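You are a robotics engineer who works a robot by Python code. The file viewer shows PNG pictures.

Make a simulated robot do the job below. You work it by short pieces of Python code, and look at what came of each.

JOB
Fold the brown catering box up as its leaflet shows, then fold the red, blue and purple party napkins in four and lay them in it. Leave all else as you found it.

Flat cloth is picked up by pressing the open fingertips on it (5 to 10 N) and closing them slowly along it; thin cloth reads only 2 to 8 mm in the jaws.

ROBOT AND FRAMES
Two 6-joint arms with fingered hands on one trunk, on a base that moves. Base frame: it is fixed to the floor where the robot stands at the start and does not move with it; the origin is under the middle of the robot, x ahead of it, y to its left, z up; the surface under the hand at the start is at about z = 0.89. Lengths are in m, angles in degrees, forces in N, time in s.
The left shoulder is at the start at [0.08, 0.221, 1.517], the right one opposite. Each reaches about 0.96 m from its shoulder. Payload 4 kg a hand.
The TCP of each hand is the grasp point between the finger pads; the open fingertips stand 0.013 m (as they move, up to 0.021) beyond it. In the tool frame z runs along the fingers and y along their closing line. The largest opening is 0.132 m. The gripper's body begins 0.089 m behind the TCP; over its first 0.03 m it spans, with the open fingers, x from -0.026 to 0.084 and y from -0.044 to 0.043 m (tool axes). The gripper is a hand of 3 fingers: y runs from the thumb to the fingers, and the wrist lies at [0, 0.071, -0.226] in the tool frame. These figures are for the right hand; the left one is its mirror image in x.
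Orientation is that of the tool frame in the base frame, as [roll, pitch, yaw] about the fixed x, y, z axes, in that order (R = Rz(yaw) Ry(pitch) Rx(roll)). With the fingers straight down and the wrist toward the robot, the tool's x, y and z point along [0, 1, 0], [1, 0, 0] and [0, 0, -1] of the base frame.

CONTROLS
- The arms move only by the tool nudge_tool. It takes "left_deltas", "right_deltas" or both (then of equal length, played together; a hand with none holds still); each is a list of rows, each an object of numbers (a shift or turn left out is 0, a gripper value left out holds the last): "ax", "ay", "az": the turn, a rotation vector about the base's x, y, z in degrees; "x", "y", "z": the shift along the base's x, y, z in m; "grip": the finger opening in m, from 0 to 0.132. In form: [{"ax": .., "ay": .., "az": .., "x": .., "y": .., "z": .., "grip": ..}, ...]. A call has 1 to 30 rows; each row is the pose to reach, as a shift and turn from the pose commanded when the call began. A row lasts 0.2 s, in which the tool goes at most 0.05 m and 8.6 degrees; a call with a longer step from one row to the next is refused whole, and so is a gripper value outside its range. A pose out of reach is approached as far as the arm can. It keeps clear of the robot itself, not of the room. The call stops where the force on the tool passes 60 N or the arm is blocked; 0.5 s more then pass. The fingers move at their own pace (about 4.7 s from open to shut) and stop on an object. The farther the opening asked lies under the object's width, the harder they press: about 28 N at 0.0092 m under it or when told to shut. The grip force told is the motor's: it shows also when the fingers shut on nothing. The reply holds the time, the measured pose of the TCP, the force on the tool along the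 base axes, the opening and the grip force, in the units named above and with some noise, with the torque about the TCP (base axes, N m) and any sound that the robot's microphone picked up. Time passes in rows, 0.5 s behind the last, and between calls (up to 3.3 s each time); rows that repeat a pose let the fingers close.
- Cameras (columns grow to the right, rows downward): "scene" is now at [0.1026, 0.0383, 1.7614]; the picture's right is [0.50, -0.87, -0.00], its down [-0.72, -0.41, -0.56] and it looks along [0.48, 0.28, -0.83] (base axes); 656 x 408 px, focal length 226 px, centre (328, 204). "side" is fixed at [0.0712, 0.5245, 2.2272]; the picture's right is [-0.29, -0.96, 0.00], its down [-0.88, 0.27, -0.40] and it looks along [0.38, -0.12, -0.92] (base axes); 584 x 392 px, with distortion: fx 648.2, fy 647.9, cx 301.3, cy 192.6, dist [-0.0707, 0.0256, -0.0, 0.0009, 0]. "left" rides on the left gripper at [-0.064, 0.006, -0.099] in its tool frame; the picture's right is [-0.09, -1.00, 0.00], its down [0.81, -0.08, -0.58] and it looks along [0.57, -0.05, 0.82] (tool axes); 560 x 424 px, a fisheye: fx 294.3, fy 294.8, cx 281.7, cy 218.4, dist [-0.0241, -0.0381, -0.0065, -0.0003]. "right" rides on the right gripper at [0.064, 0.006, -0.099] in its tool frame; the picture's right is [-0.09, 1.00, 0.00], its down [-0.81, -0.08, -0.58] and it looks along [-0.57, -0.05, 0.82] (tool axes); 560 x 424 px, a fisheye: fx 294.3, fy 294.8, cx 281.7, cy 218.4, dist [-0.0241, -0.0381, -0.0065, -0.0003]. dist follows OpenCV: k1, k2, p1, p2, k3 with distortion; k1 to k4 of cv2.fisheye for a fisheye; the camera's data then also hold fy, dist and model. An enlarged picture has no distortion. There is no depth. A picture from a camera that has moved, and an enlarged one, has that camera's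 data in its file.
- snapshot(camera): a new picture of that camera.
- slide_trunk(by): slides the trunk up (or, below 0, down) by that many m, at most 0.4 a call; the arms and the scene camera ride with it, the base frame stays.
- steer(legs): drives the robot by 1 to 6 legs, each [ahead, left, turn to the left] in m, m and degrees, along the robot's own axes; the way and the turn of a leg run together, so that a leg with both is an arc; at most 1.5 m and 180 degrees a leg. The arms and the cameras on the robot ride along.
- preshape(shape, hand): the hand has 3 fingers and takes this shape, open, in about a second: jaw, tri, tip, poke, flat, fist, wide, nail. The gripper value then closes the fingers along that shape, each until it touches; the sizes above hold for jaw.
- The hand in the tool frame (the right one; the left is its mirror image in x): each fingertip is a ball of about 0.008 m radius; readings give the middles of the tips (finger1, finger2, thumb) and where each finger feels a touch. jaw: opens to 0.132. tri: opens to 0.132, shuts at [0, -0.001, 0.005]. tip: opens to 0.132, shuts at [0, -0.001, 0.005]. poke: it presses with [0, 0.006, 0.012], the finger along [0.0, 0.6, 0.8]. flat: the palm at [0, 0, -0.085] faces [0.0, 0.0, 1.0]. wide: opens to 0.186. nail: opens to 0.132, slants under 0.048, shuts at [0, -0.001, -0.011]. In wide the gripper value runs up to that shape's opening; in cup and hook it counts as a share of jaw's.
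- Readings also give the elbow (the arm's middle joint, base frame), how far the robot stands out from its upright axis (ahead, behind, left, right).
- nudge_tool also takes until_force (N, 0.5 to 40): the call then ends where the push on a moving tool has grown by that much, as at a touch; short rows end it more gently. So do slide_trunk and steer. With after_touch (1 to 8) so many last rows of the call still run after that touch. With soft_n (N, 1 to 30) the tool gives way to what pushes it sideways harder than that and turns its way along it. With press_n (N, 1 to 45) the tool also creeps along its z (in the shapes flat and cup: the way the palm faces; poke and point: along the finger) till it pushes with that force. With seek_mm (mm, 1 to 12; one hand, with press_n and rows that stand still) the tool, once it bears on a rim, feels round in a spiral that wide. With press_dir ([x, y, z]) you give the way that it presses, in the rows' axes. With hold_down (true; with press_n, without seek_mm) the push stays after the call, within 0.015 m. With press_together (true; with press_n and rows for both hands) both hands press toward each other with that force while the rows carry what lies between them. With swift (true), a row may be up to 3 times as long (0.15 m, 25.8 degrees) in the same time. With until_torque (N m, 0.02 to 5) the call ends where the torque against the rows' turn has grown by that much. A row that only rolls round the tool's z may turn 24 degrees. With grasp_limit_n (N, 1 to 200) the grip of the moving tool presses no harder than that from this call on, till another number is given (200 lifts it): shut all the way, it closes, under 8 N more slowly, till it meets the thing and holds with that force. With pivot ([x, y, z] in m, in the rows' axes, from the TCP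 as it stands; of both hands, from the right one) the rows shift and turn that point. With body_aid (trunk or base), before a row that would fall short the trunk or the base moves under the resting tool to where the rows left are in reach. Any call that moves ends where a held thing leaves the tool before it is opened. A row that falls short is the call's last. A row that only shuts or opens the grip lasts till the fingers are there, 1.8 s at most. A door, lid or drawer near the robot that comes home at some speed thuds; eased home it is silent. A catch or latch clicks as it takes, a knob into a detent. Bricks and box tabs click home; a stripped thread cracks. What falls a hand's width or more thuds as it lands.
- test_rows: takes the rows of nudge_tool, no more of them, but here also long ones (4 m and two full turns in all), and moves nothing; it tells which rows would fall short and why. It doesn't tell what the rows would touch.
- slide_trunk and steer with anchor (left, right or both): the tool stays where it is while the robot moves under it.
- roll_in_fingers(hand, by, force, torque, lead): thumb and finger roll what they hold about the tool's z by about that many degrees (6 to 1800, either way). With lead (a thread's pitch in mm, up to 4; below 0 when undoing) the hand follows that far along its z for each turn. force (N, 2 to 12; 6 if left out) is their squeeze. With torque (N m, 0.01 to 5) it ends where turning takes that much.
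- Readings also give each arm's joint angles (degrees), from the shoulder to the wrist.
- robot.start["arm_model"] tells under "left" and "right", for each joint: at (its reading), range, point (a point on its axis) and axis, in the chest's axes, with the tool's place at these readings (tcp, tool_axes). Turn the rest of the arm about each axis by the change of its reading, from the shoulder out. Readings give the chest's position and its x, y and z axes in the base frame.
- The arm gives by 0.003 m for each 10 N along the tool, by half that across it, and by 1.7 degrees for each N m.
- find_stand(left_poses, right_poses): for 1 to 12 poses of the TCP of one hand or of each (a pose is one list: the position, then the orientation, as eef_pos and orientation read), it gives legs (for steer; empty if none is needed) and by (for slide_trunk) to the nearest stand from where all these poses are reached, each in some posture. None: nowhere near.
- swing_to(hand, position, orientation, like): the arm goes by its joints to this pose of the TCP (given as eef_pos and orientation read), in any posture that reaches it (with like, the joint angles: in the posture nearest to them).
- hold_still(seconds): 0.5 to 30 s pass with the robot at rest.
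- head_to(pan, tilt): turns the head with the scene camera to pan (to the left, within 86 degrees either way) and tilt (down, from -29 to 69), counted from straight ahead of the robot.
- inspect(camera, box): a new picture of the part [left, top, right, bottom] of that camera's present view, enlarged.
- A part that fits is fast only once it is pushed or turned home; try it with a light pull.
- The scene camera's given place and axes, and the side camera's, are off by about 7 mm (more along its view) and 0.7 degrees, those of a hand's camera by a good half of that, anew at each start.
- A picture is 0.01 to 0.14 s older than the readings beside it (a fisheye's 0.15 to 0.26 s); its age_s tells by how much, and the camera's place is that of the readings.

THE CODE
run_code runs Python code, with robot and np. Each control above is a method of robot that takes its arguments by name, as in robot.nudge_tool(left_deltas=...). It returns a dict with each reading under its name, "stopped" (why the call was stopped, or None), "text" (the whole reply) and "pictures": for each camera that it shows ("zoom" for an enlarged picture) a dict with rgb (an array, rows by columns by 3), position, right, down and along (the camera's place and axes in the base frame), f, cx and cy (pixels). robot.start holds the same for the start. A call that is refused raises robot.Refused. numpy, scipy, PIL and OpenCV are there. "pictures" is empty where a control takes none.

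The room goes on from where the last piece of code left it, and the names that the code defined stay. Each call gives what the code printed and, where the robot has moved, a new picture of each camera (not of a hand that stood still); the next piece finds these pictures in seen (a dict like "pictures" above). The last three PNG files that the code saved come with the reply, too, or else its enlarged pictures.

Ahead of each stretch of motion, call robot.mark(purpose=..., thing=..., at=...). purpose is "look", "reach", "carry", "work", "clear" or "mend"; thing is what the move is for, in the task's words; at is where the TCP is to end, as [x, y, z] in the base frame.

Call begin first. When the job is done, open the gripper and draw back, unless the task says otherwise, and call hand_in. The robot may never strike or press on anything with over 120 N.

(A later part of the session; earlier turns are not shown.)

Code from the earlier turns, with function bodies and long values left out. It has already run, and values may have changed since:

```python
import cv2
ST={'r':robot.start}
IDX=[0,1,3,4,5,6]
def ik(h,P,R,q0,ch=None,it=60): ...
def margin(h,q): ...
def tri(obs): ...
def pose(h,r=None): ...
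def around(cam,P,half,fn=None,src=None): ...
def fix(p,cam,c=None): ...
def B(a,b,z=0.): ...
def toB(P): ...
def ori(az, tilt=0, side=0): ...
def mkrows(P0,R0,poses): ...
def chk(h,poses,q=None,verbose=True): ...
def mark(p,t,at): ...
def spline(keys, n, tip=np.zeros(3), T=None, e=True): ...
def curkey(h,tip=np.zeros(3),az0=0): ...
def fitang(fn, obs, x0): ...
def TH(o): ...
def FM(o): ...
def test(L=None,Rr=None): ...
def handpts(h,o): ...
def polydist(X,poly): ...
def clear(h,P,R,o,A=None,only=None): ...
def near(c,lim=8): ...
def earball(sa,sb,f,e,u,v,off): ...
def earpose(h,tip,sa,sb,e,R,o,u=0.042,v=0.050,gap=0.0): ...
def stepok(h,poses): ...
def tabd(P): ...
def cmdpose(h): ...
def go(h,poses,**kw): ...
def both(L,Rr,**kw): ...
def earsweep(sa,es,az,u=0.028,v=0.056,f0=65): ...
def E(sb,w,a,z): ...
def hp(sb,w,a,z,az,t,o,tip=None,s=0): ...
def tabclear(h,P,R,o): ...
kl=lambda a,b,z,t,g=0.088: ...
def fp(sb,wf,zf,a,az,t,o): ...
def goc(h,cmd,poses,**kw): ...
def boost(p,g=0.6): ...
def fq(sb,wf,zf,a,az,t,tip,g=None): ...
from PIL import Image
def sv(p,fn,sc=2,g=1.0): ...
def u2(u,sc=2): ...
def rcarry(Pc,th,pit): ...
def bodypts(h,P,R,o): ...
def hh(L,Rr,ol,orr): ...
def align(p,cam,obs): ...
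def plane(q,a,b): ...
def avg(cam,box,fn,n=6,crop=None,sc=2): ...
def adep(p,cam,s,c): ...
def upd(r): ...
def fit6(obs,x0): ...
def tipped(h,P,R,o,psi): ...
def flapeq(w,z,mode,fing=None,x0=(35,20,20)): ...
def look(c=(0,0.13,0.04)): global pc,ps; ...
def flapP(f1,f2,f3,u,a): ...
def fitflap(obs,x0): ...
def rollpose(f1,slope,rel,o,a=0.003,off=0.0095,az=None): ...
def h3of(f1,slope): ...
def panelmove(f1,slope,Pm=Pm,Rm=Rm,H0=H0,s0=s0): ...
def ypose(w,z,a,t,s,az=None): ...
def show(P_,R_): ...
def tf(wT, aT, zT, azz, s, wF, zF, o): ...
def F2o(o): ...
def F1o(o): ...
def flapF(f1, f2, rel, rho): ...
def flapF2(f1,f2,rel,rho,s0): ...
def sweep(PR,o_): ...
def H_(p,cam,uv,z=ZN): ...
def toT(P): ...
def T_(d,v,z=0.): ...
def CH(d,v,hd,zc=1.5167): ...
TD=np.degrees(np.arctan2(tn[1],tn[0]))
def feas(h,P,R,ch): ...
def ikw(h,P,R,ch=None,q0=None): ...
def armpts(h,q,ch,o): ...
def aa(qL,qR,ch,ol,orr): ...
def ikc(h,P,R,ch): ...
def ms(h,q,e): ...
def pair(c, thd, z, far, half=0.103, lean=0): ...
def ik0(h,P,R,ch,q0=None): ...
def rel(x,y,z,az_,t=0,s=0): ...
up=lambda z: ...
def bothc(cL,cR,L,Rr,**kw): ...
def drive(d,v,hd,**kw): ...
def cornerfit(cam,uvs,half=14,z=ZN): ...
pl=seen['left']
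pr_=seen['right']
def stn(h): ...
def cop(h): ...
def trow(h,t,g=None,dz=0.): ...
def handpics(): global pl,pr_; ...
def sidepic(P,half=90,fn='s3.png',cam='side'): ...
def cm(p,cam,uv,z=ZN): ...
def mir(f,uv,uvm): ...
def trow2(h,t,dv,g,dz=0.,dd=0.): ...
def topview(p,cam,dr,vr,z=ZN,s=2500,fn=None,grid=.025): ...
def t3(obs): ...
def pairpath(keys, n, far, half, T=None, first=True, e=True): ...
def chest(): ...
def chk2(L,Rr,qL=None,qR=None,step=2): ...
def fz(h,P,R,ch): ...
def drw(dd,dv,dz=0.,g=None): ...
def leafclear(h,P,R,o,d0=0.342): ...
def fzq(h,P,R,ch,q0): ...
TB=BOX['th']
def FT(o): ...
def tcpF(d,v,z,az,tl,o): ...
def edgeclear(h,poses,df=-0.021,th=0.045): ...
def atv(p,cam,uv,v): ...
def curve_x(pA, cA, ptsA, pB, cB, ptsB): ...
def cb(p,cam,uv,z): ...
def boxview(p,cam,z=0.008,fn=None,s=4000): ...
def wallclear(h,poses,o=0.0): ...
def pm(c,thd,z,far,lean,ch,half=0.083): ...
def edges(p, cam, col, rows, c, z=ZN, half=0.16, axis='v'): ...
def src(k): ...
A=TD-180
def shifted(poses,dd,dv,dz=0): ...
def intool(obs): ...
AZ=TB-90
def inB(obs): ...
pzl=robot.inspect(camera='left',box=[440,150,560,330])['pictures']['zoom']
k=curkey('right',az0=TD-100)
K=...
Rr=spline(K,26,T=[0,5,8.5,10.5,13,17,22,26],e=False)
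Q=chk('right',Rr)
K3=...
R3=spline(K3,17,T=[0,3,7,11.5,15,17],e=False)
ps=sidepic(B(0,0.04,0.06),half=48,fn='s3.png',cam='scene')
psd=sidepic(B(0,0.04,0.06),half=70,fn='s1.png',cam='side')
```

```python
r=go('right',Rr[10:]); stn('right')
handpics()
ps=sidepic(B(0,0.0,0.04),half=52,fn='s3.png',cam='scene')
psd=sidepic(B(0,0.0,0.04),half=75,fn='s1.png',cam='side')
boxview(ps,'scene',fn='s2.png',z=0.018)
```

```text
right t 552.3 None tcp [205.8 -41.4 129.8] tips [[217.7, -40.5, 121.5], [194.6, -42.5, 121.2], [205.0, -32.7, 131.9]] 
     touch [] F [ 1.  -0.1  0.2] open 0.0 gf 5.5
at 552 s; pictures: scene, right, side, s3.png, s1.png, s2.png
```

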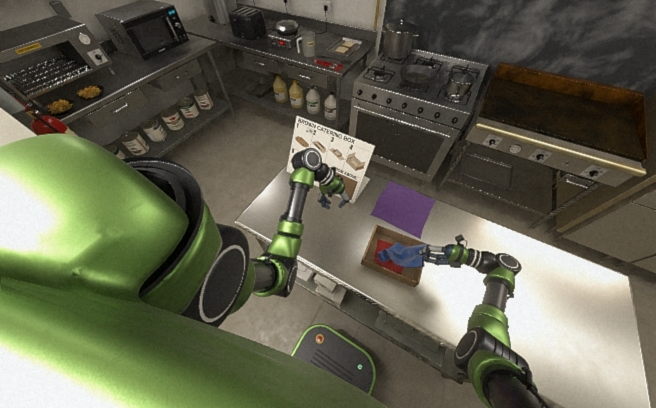

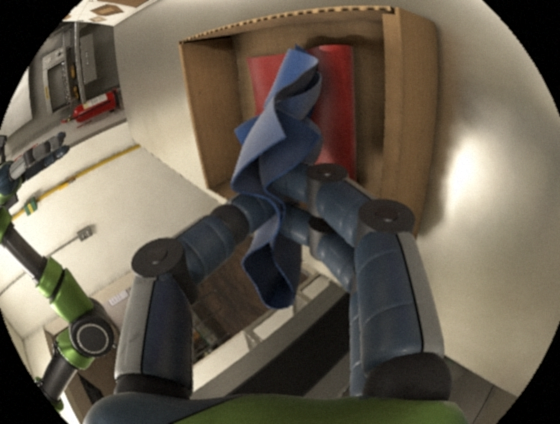

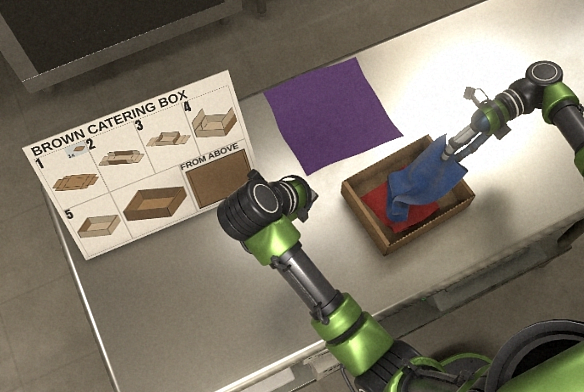

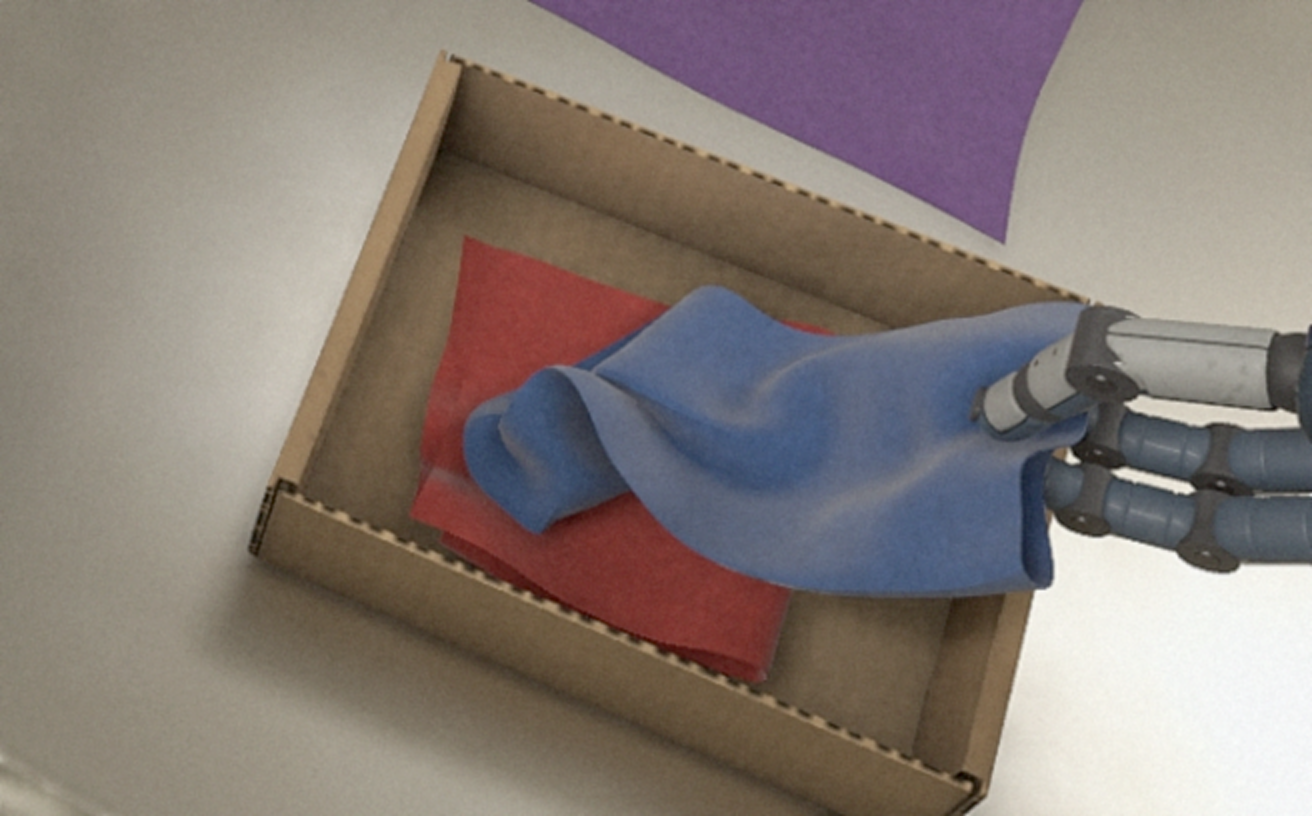

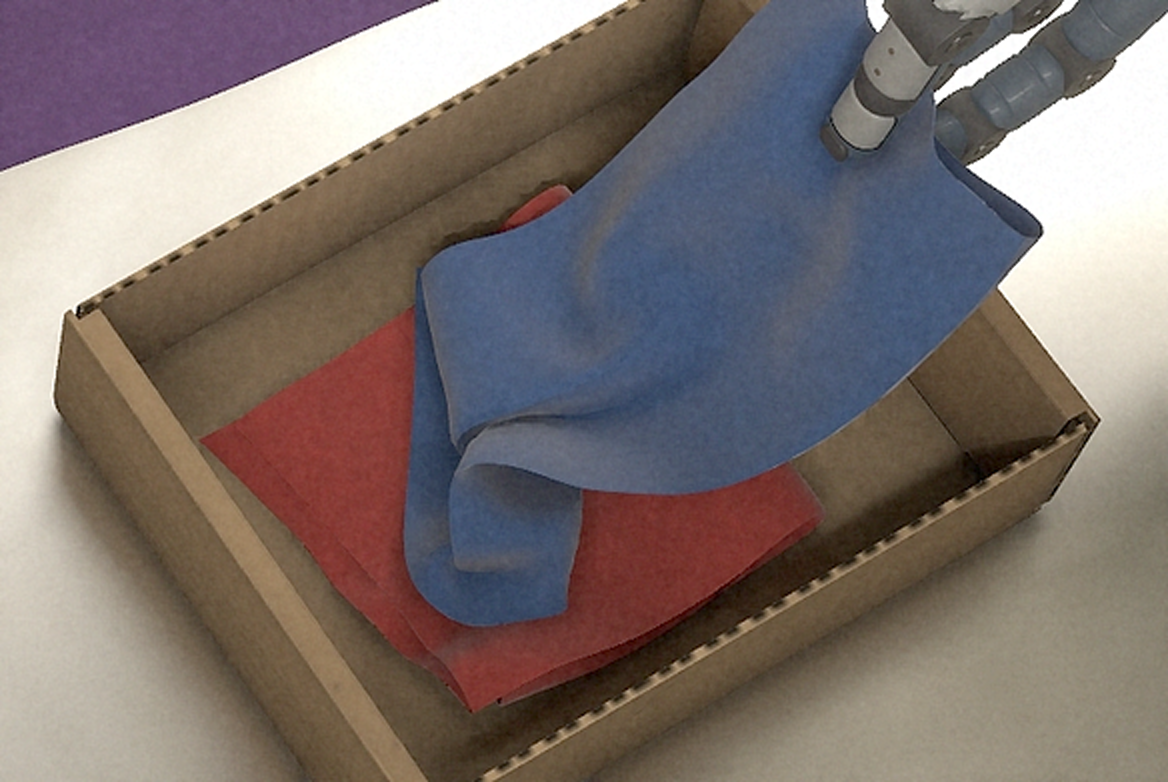

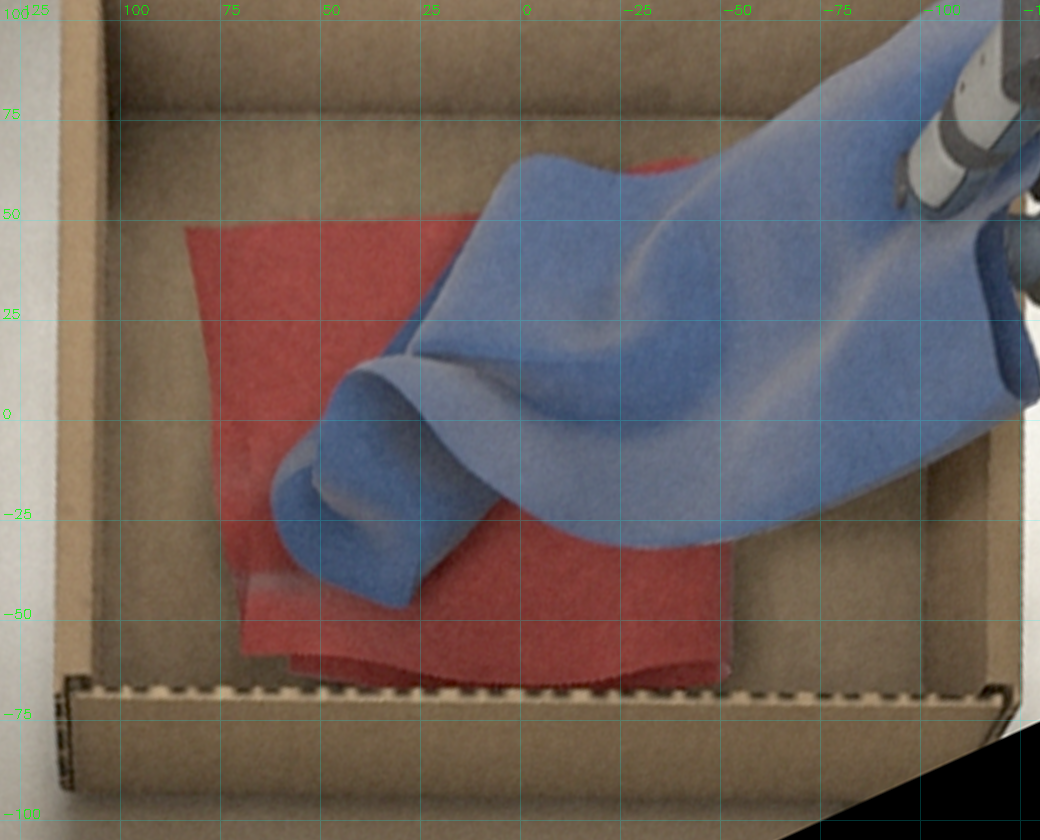

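```python
print([ (j['range']) for j in robot.start['arm_model']['right']['joints']] if 'joints' in robot.start['arm_model']['right'] else robot.start['arm_model']['right'].keys())
q0=np.array(ST['r']['right_joint angles'],float)
for v0 in (0.062,-0.05,-0.15):
  for VG_ in (-0.27,-0.34):
    q=q0; out=[]; ch=CH(-0.3505,v0,8.5,1.583)
    for P,R in [(B(0,-0.03,0.31),ori(TB-90,10)),(T_(0.14,-0.2,0.31),ori(TD-55,5)),(T_(0.0,VG_,0.29),ori(TD-10,-5)),(T_(-0.05,VG_,0.25),ori(TD,-5)),(T_(-0.04,VG_,0.19),ori(TD,0)),(T_(0.04,VG_,0.17),ori(TD,10)),(T_(0.11,VG_,0.12),ori(TD,10)),(T_(0.05,VG_,0.09),ori(TD,-5)),(T_(-0.015,VG_,0.03),ori(TD,-20)),(T_(-0.04,VG_,0.0),ori(TD,-55)),(T_(0.05,VG_,0.15),ori(TD-20,-25))]:
        q,e=ik('right',P,R,q,ch,300); out.append(ms('right',q,e).strip()+str(q[IDX].round(0).astype(int).tolist()))
    print(v0,VG_,*out,sep='\n  ')
```

```text
dict_keys(['at', 'range', 'point', 'axis', 'slides', 'tcp', 'tool_axes'])
0.062
  -0.27
  5[-8, 23, 99, 54, -109, 118]
  NO[17, 26, 102, 64, -115, 90]
  NO[48, 27, 120, 100, -115, 68]
  NO[5, 1, 142, -56, -115, -60]
  NO[14, -4, 129, -30, -115, -39]
  NO[10, 12, 105, -29, -115, -35]
  NO[12, 20, 77, -16, -115, -21]
  NO[16, 2, 96, -12, -115, -22]
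  9[24, -16, 103, -8, -105, -25]
  35[51, -31, 98, 13, -59, -57]
  NO[19, -10, 117, 0, -115, 1]
0.062
  -0.34
  5[-8, 23, 99, 54, -109, 118]
  NO[17, 26, 102, 64, -115, 90]
  NO[17, 18, 126, -69, -115, -74]
  NO[25, 3, 132, -48, -115, -68]
  NO[27, 0, 119, -37, -115, -54]
  NO[19, 15, 95, -36, -115, -46]
  NO[19, 24, 69, -23, -115, -30]
  NO[25, 5, 91, -18, -115, -33]
  11[36, -11, 98, -12, -104, -37]
  43[63, -23, 94, 15, -65, -69]
  NO[30, -5, 113, -3, -115, -11]
-0.05
  -0.27
  15[-20, 27, 93, 49, -99, 123]
  NO[2, 23, 105, 62, -115, 99]
  NO[20, 19, 125, 98, -115, 90]
  NO[35, 12, 136, 98, -115, 68]
  NO[0, -8, 142, 0, -115, 0]
  NO[0, 9, 121, 0, -115, 0]
  NO[0, 18, 82, 0, -115, 0]
  NO[0, -1, 100, 0, -115, 0]
  8[0, -19, 105, 0, -106, 0]
  28[-1, -38, 101, 0, -49, 1]
  NO[-2, -12, 119, 7, -115, 25]
-0.05
  -0.34
  15[-20, 27, 93, 49, -99, 123]
  NO[2, 23, 105, 62, -115, 99]
  NO[36, 25, 119, 104, -115, 83]
  NO[63, 16, 137, 107, -115, 51]
  NO[6, -6, 135, -22, -115, -26]
  NO[4, 10, 112, -22, -115, -25]
  NO[7, 19, 80, -11, -115, -14]
  NO[10, 0, 98, -8, -115, -14]
  9[15, -18, 104, -5, -106, -16]
  31[37, -35, 100, 11, -54, -43]
  NO[11, -11, 119, 3, -115, 10]
-0.15
  -0.27
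  24[-30, 33, 83, 44, -90, 125]
  NO[-11, 23, 103, 58, -115, 104]
  NO[-3, 13, 130, 75, -115, 85]
  NO[-1, 1, 143, 59, -115, 60]
  NO[-12, -5, 130, 28, -115, 36]
  NO[-8, 11, 107, 28, -115, 32]
  NO[-11, 20, 77, 15, -115, 19]
  NO[-15, 1, 97, 11, -115, 20]
  9[-22, -17, 103, 8, -105, 23]
  34[-48, -32, 99, -13, -58, 54]
  NO[-21, -9, 116, 11, -115, 45]
-0.15
  -0.34
  24[-30, 33, 83, 44, -90, 125]
  NO[-11, 23, 103, 58, -115, 104]
  NO[14, 17, 128, 92, -115, 89]
  NO[27, 8, 140, 88, -115, 66]
  NO[-2, -7, 140, 11, -115, 12]
  NO[-1, 9, 118, 12, -115, 13]
  NO[-3, 18, 81, 5, -115, 6]
  NO[-5, -1, 99, 4, -115, 6]
  8[-7, -19, 105, 3, -106, 7]
  29[-19, -37, 101, -6, -50, 22]
  NO[-8, -12, 119, 8, -115, 31]
at 552 s; pictures: none, as the robot has not moved
```

```python
k=curkey('right',az0=TD-100)
K=[k,(B(0,-0.058,0.178),TB-92,47,0,None),(B(0,-0.026,0.225),TB-96,49,0,None),(B(0,-0.006,0.272),TB-100,50,0,None),(B(0,-0.02,0.318),TB-106,48,0,None),(B(-0.005,-0.11,0.328),TB-122,44,0,None),(T_(0.17,-0.22,0.315),TD-140,38,0,None),(T_(0.15,-0.31,0.29),TD-155,32,0,None)]
Rr=spline(K,30,T=[0,3.3,6.6,9.5,13,18.5,25,30],e=False)
ok=test(None,Rr) and stepok('right',Rr); Q=chk('right',Rr); print([round(margin('right',q)) for q in Q]); print(Q[::3,IDX].round(0))
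print([(1000*toB(p[0])).round(0)[1:].tolist() for p in Rr])
```

```text
right max step [0.027 3.944] 30
right bad [] min margin 11.5 end [ 41.  -1. 119.  62. -79. 124.]
[12, 12, 13, 15, 17, 19, 21, 24, 26, 27, 28, 29, 30, 31, 32, 33, 33, 33, 34, 33, 32, 30, 29, 28, 27, 27, 27, 27, 27, 28]
[[  10.   23.   54.   83. -103.   76.]
 [   7.   18.   68.   87. -100.   86.]
 [   4.   14.   80.   89.  -94.   94.]
 [   2.   11.   91.   89.  -88.  103.]
 [   4.   10.  101.   86.  -85.  111.]
 [   8.    8.  106.   82.  -82.  115.]
 [  15.    5.  112.   78.  -81.  118.]
 [  24.    1.  117.   75.  -81.  121.]
 [  32.   -1.  120.   71.  -81.  122.]
 [  38.   -1.  120.   66.  -80.  124.]]
[[-79.0, 145.0], [-70.0, 159.0], [-61.0, 174.0], [-51.0, 188.0], [-41.0, 202.0], [-31.0, 216.0], [-23.0, 231.0], [-14.0, 248.0], [-7.0, 264.0], [-6.0, 280.0], [-9.0, 296.0], [-14.0, 310.0], [-20.0, 318.0], [-29.0, 321.0], [-43.0, 324.0], [-61.0, 326.0], [-81.0, 327.0], [-100.0, 328.0], [-120.0, 328.0], [-142.0, 327.0], [-166.0, 325.0], [-192.0, 323.0], [-217.0, 321.0], [-241.0, 318.0], [-263.0, 315.0], [-282.0, 312.0], [-301.0, 307.0], [-318.0, 302.0], [-335.0, 296.0], [-350.0, 290.0]]
at 552 s; pictures: scene, side
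```

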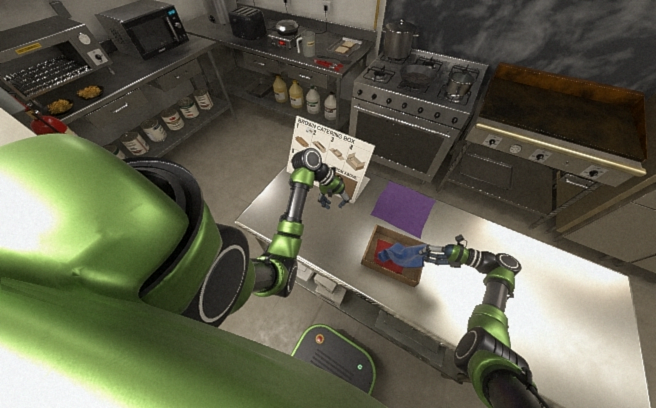

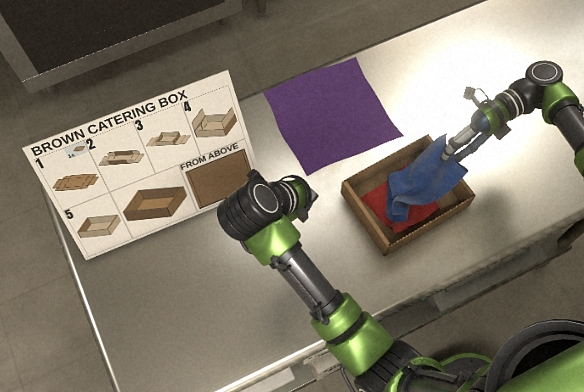

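```python
assert ok
mark('mend','blue napkin',Rr[-1][0])
r=go('right',Rr,grasp_limit_n=8); stn('right')
handpics()
ps=sidepic(T_(0.16,-0.30,0.15),half=62,fn='s3.png',cam='scene')
psd=sidepic(T_(0.16,-0.28,0.10),half=50,fn='s1.png',cam='side')
```

```text
right t 558.9 None tcp [ 150.1 -310.1  290.6] tips [[153.2, -321.8, 282.5], [143.4, -300.7, 282.3], [157.1, -307.0, 290.1]] 
     touch [] F [-0.  -0.1 -0.5] open 0.0 gf 7.9
at 560 s; pictures: scene, right, side, s2.png, s3.png, s1.png
```

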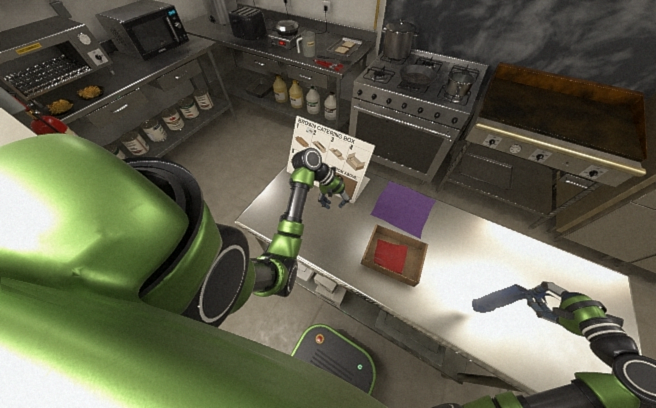

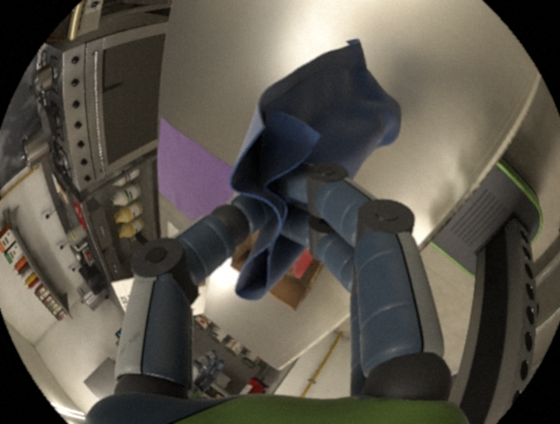

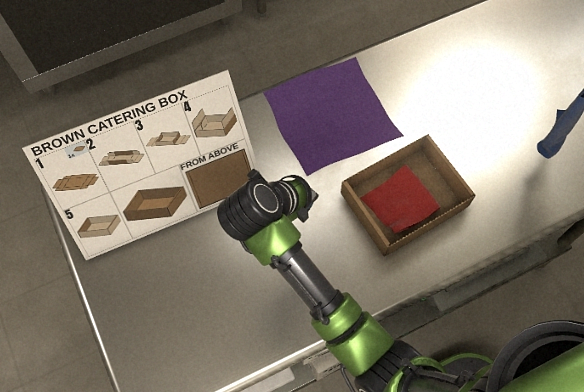

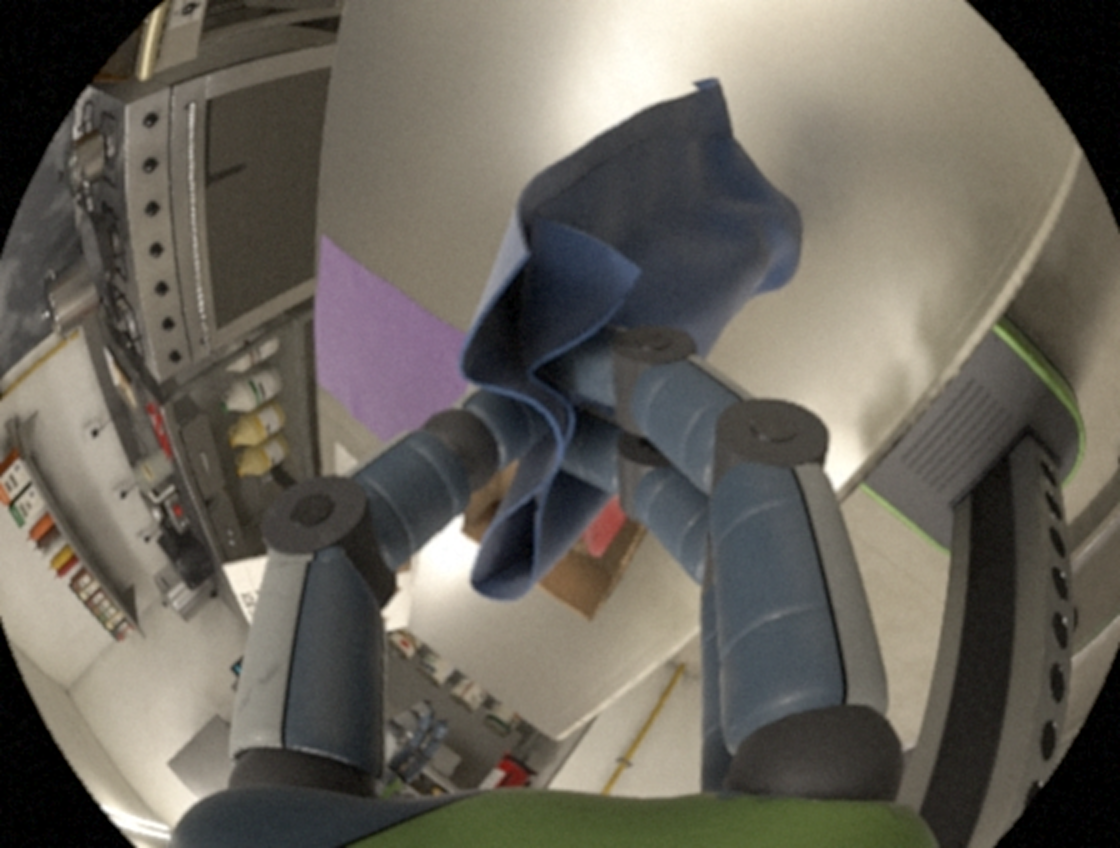

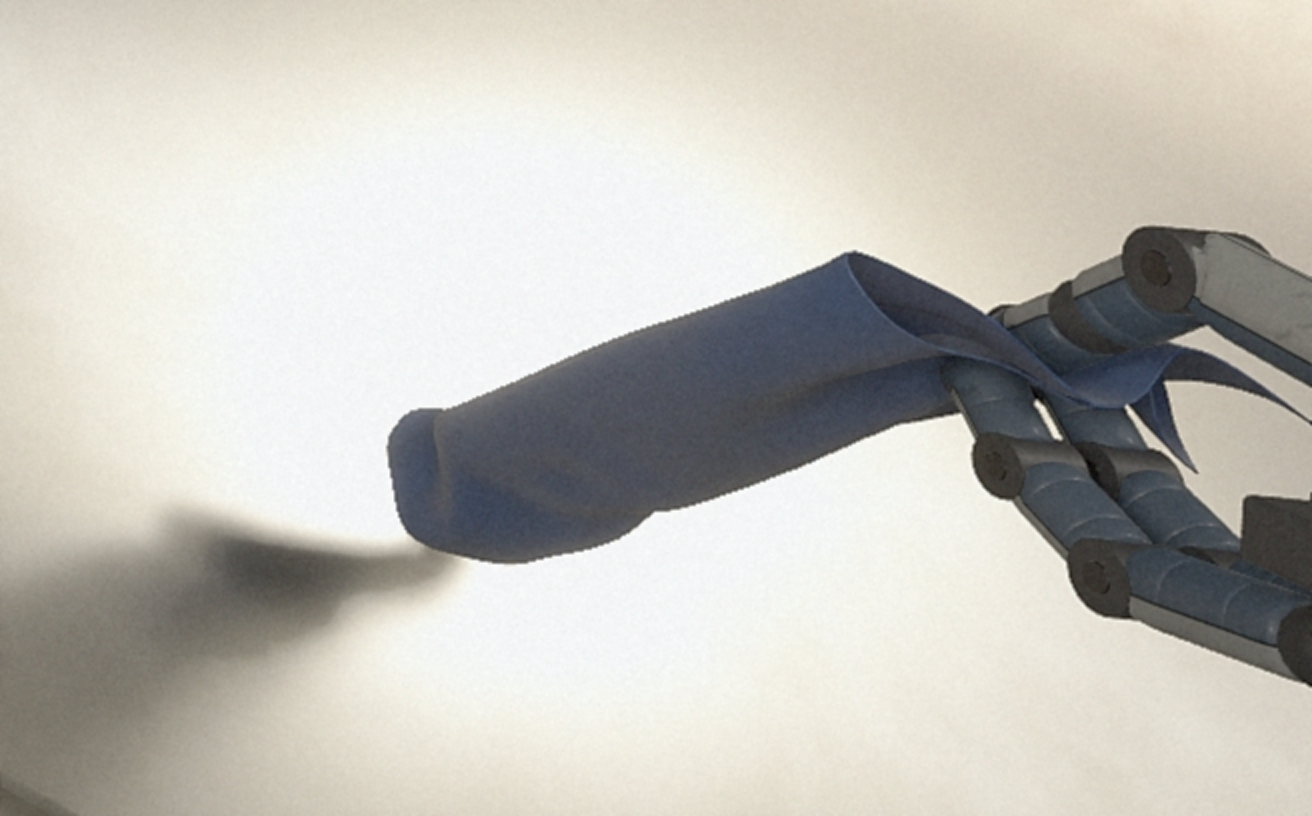

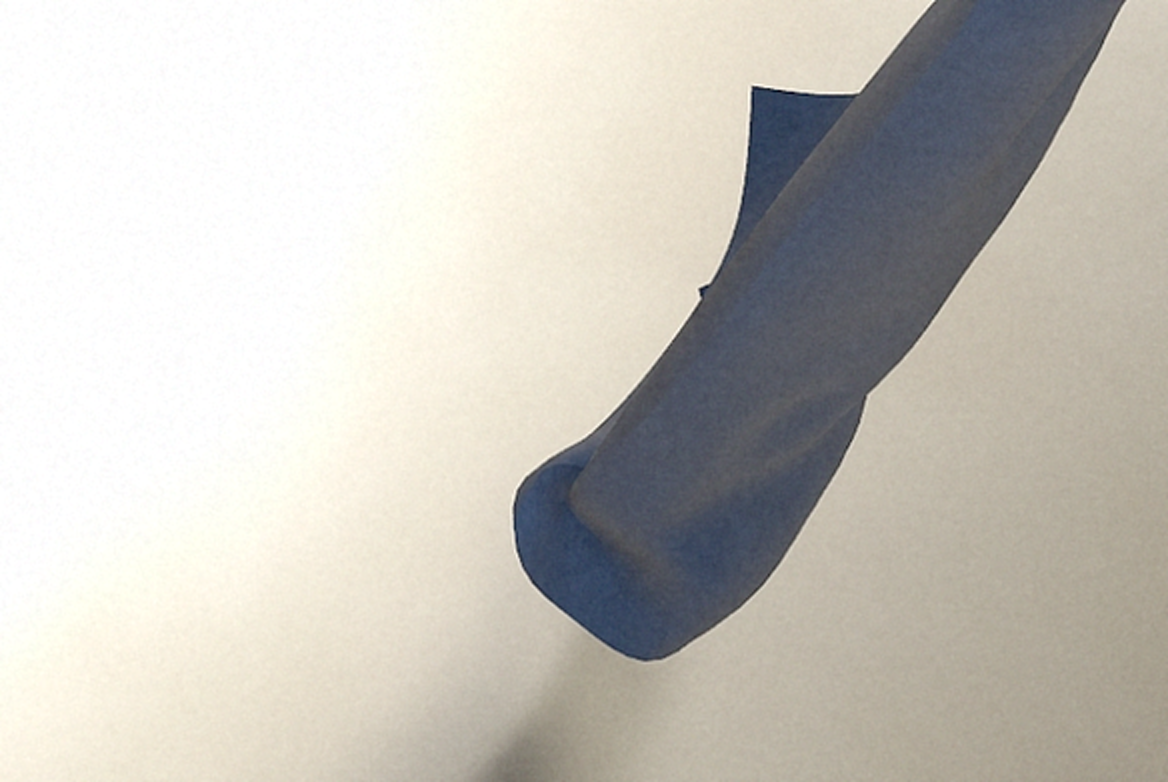

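```python
qL0=np.array(ST['r']['left_joint angles'],float); qR0=np.array(ST['r']['right_joint angles'],float)
print(robot.start['arm_model']['left']['range'])
for v0,zc in ((0.062,1.583),(0.062,1.48),(0.062,1.42),(-0.1,1.517),(-0.2,1.517)):
    ch=CH(-0.3505,v0,8.5,zc); out=[]
    for v in (-0.33,-0.22):
        for az,tl,sd in ((TD+180,0,0),(TD+150,0,0),(TD+90,25,0)):
            q,e=ik('left',T_(0.14,v,0.016),ori(az,tl,sd),[-20,20,0,70,40,-70,100],ch,300); out.append(ms('left',q,e).strip())
    o2=[]
    for v,z,tl in ((-0.17,0.27,30),(-0.33,0.14,40),(-0.46,0.04,40),(-0.46,0.04,20)):
        q,e=ik('right',T_(0.14,v,z),ori(TD-92,tl),[10,20,0,70,80,-100,80],ch,300); o2.append(ms('right',q,e).strip())
    print(v0,zc,out,o2)
```

```text
[[-107.0, 107.0], [-66.0, 124.0], [0.0, 0.0], [2.0, 147.0], [-164.0, 164.0], [-115.0, 115.0], [-172.0, 172.0]]
0.062 1.583 ['NO(elbow)', 'NO(elbow)', 'NO(elbow)', 'NO(elbow)', 'NO(elbow)', 'NO(elbow)'] ['NO', 'NO', 'NO(elbow)', 'NO(elbow)']
0.062 1.48 ['NO(elbow)', 'NO(elbow)', 'NO(elbow)', 'NO(elbow)', 'NO', '52'] ['NO', 'NO', 'NO(elbow)', 'NO']
0.062 1.42 ['NO(elbow)', 'NO(elbow)', '35', 'NO(elbow)', 'NO', '58'] ['NO', 'NO', 'NO(elbow)', 'NO']
-0.1 1.517 ['NO(elbow)', 'NO', '53', 'NO', 'NO', '49'] ['12', 'NO', 'NO', 'NO']
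-0.2 1.517 ['NO', 'NO', '50', 'NO', 'NO', '37'] ['23', '11', '0', '6']
at 560 s; pictures: none, as the robot has not moved
```

```python
ps=sidepic(T_(-0.02,-0.40,-0.04),half=55,fn='s1.png',cam='scene')
pz=robot.inspect(camera='right',box=[380,120,550,290])['pictures']['zoom']
Image.fromarray(cv2.resize(boost(pz,0.7),None,fx=2,fy=2,interpolation=cv2.INTER_CUBIC)).save('s2.png')
k=curkey('right',az0=TD-155)
for VG in (-0.36,-0.40,-0.44):
  for tl in (35,20):
    K=[k,(T_(0.03,VG+0.015,0.28),TD-175,tl,0,None),(T_(-0.075,VG,0.255),A,tl,0,None),(T_(-0.08,VG,0.19),A,tl,0,None),(T_(-0.05,VG,0.14),A,tl,0,None),(T_(0.02,VG,0.125),A,tl-5,0,None),(T_(0.08,VG,0.12),A,10,0,None),(T_(0.115,VG,0.115),A,0,0,None)]
    Rr=spline(K,30,e=False); tx=robot.test_rows(right_deltas=mkrows(*pose('right'),Rr))['text']; print(VG,tl,tx[:150].replace('\n',' ')); Q=chk('right',Rr); print(Q[:,1].min().round(0))
```

```text
-0.36 35 every row is in reach right fingertips at the last pose, as now bent (base frame): [[0.522, -0.297, 0.999], [0.518, -0.273, 0.999], [0.532, -0.283, 1.
right bad [] min margin 12.5 end [ 32.  -0. 100.  22. -66. 145.]
-28.0
-0.36 20 every row is in reach right fingertips at the last pose, as now bent (base frame): [[0.522, -0.297, 0.999], [0.518, -0.273, 0.999], [0.532, -0.283, 1.
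right bad [] min margin 7.9 end [ 32.  -0. 100.  22. -66. 145.]
-26.0
-0.4 35 every row is in reach right fingertips at the last pose, as now bent (base frame): [[0.528, -0.337, 0.999], [0.524, -0.313, 0.999], [0.538, -0.323, 1.
right bad [] min margin 17.2 end [ 37.   3.  96.  25. -68. 140.]
-21.0
-0.4 20 every row is in reach right fingertips at the last pose, as now bent (base frame): [[0.528, -0.337, 0.999], [0.524, -0.313, 0.999], [0.538, -0.323, 1.
right bad [] min margin 12.7 end [ 37.   3.  96.  25. -68. 140.]
-20.0
-0.44 35 every row is in reach right fingertips at the last pose, as now bent (base frame): [[0.534, -0.376, 0.999], [0.53, -0.353, 0.999], [0.544, -0.363, 1.0
right bad [] min margin 18.9 end [ 41.   7.  92.  27. -69. 135.]
-15.0
-0.44 20 every row is in reach right fingertips at the last pose, as now bent (base frame): [[0.534, -0.376, 0.999], [0.53, -0.353, 0.999], [0.544, -0.363, 1.0
right bad [] min margin 18.1 end [ 41.   7.  92.  27. -69. 135.]
-14.0
at 560 s; pictures: scene, side, s1.png, s2.png
```

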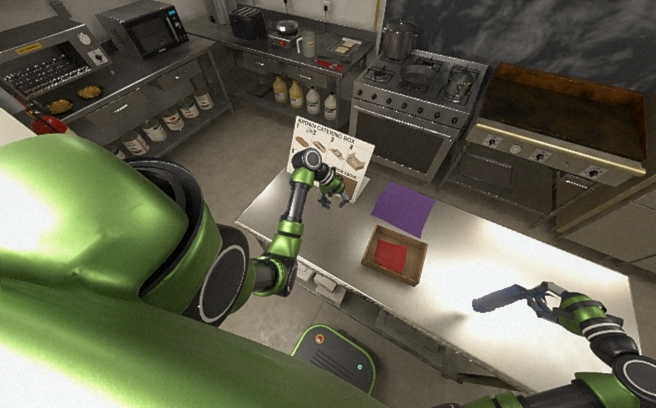

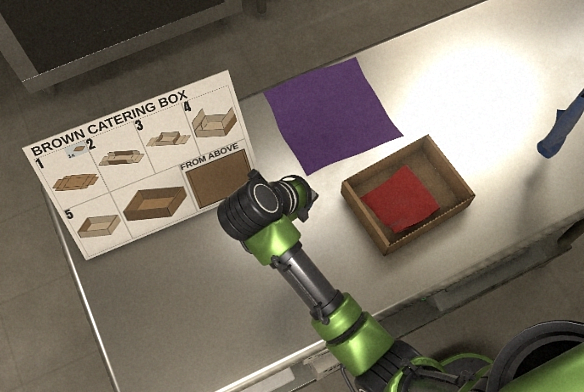

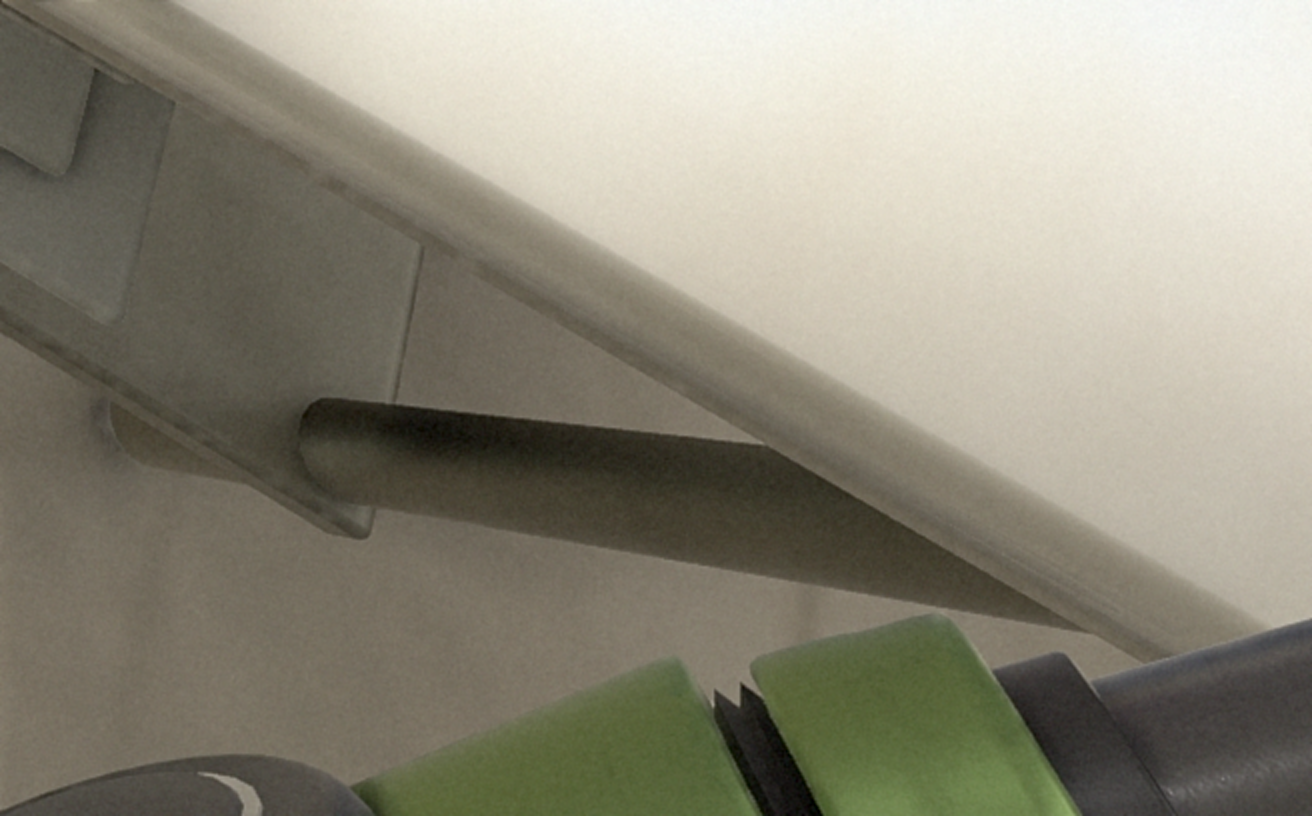

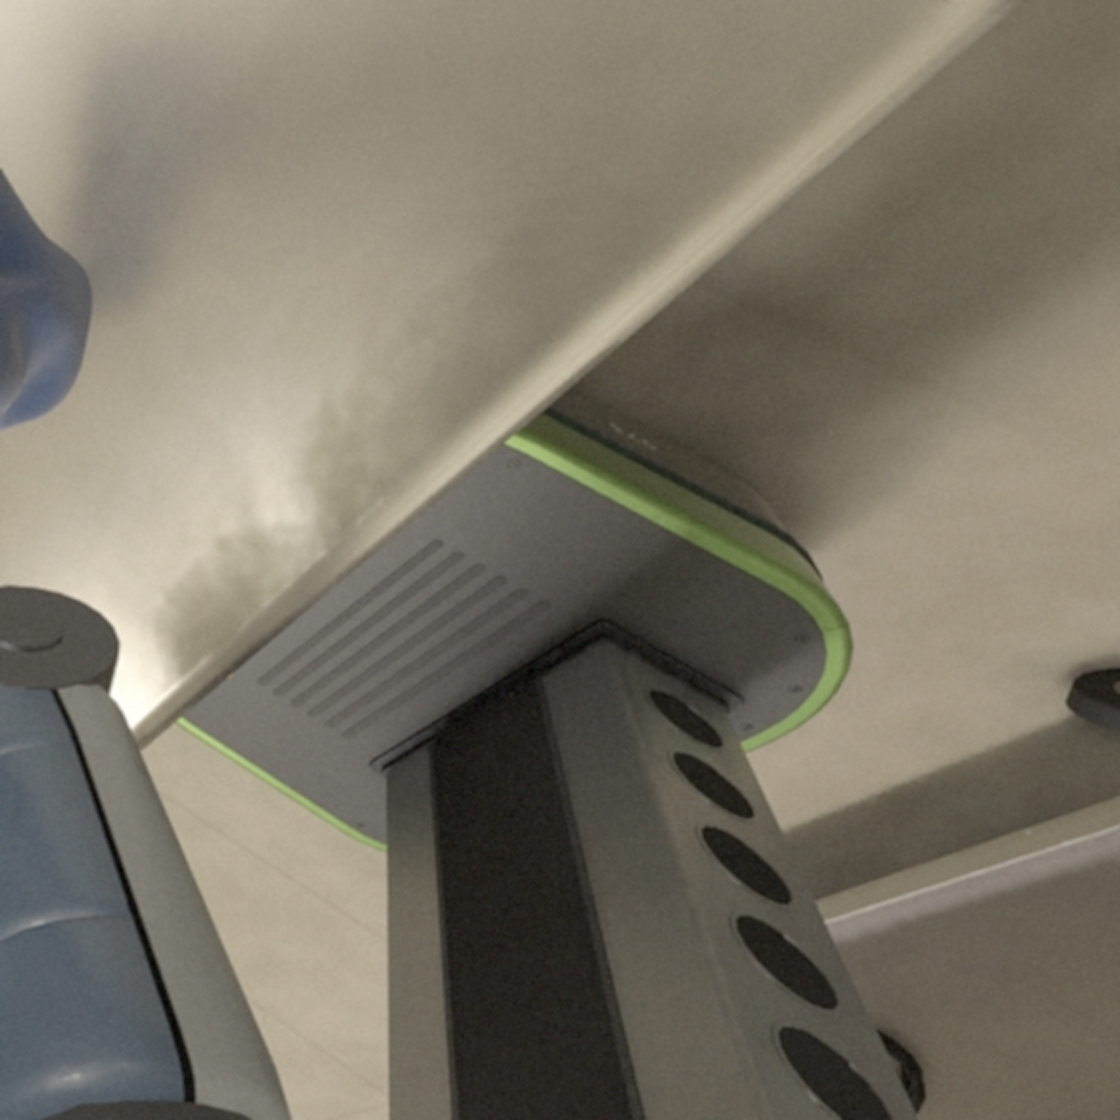

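```python
VG=-0.368
K=[k,(T_(0.03,VG+0.015,0.28),TD-174,36,0,None),(T_(-0.072,VG,0.255),A,36,0,None),(T_(-0.082,VG,0.19),A,36,0,None),(T_(-0.055,VG,0.125),A,36,0,None),(T_(0.005,VG,0.10),A,34,0,None),(T_(0.045,VG,0.098),A,28,0,None)]
Rr=spline(K,27,e=False); assert test(None,Rr) and stepok('right',Rr)
print([(1000*toT(p[0])).round(0)[[0,2]].tolist() for p in Rr])
mark('mend','blue napkin',Rr[-1][0])
r=go('right',Rr,grasp_limit_n=10); stn('right')
handpics()
ps=sidepic(T_(0.0,VG,0.02),half=50,fn='s3.png',cam='scene')
pzl=around('left',T_(0.0,VG,0.02),35,None,src=pl); Image.fromarray(cv2.resize(boost(pzl,0.7),None,fx=2,fy=2,interpolation=cv2.INTER_CUBIC)).save('s1.png')
```

```text
right max step [0.022 3.586] 27
[[133.0, 290.0], [116.0, 289.0], [99.0, 288.0], [82.0, 286.0], [65.0, 285.0], [48.0, 282.0], [31.0, 280.0], [13.0, 278.0], [-8.0, 275.0], [-30.0, 271.0], [-49.0, 267.0], [-64.0, 261.0], [-72.0, 255.0], [-76.0, 243.0], [-79.0, 225.0], [-81.0, 204.0], [-82.0, 186.0], [-79.0, 168.0], [-72.0, 150.0], [-63.0, 135.0], [-53.0, 123.0], [-40.0, 114.0], [-23.0, 107.0], [-5.0, 101.0], [12.0, 99.0], [28.0, 98.0], [45.0, 98.0]]
  right t 565.5 None tcp [  45.3 -367.6   98.2] tips [[42.7, -379.5, 90.4], [42.6, -356.3, 90.1], [53.0, -367.7, 97.2]] 
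     touch [] F [-0.3 -0.5 -0.4] open 0.0 gf 10.2
at 567 s; pictures: scene, right, side, s2.png, s3.png, s1.png
```

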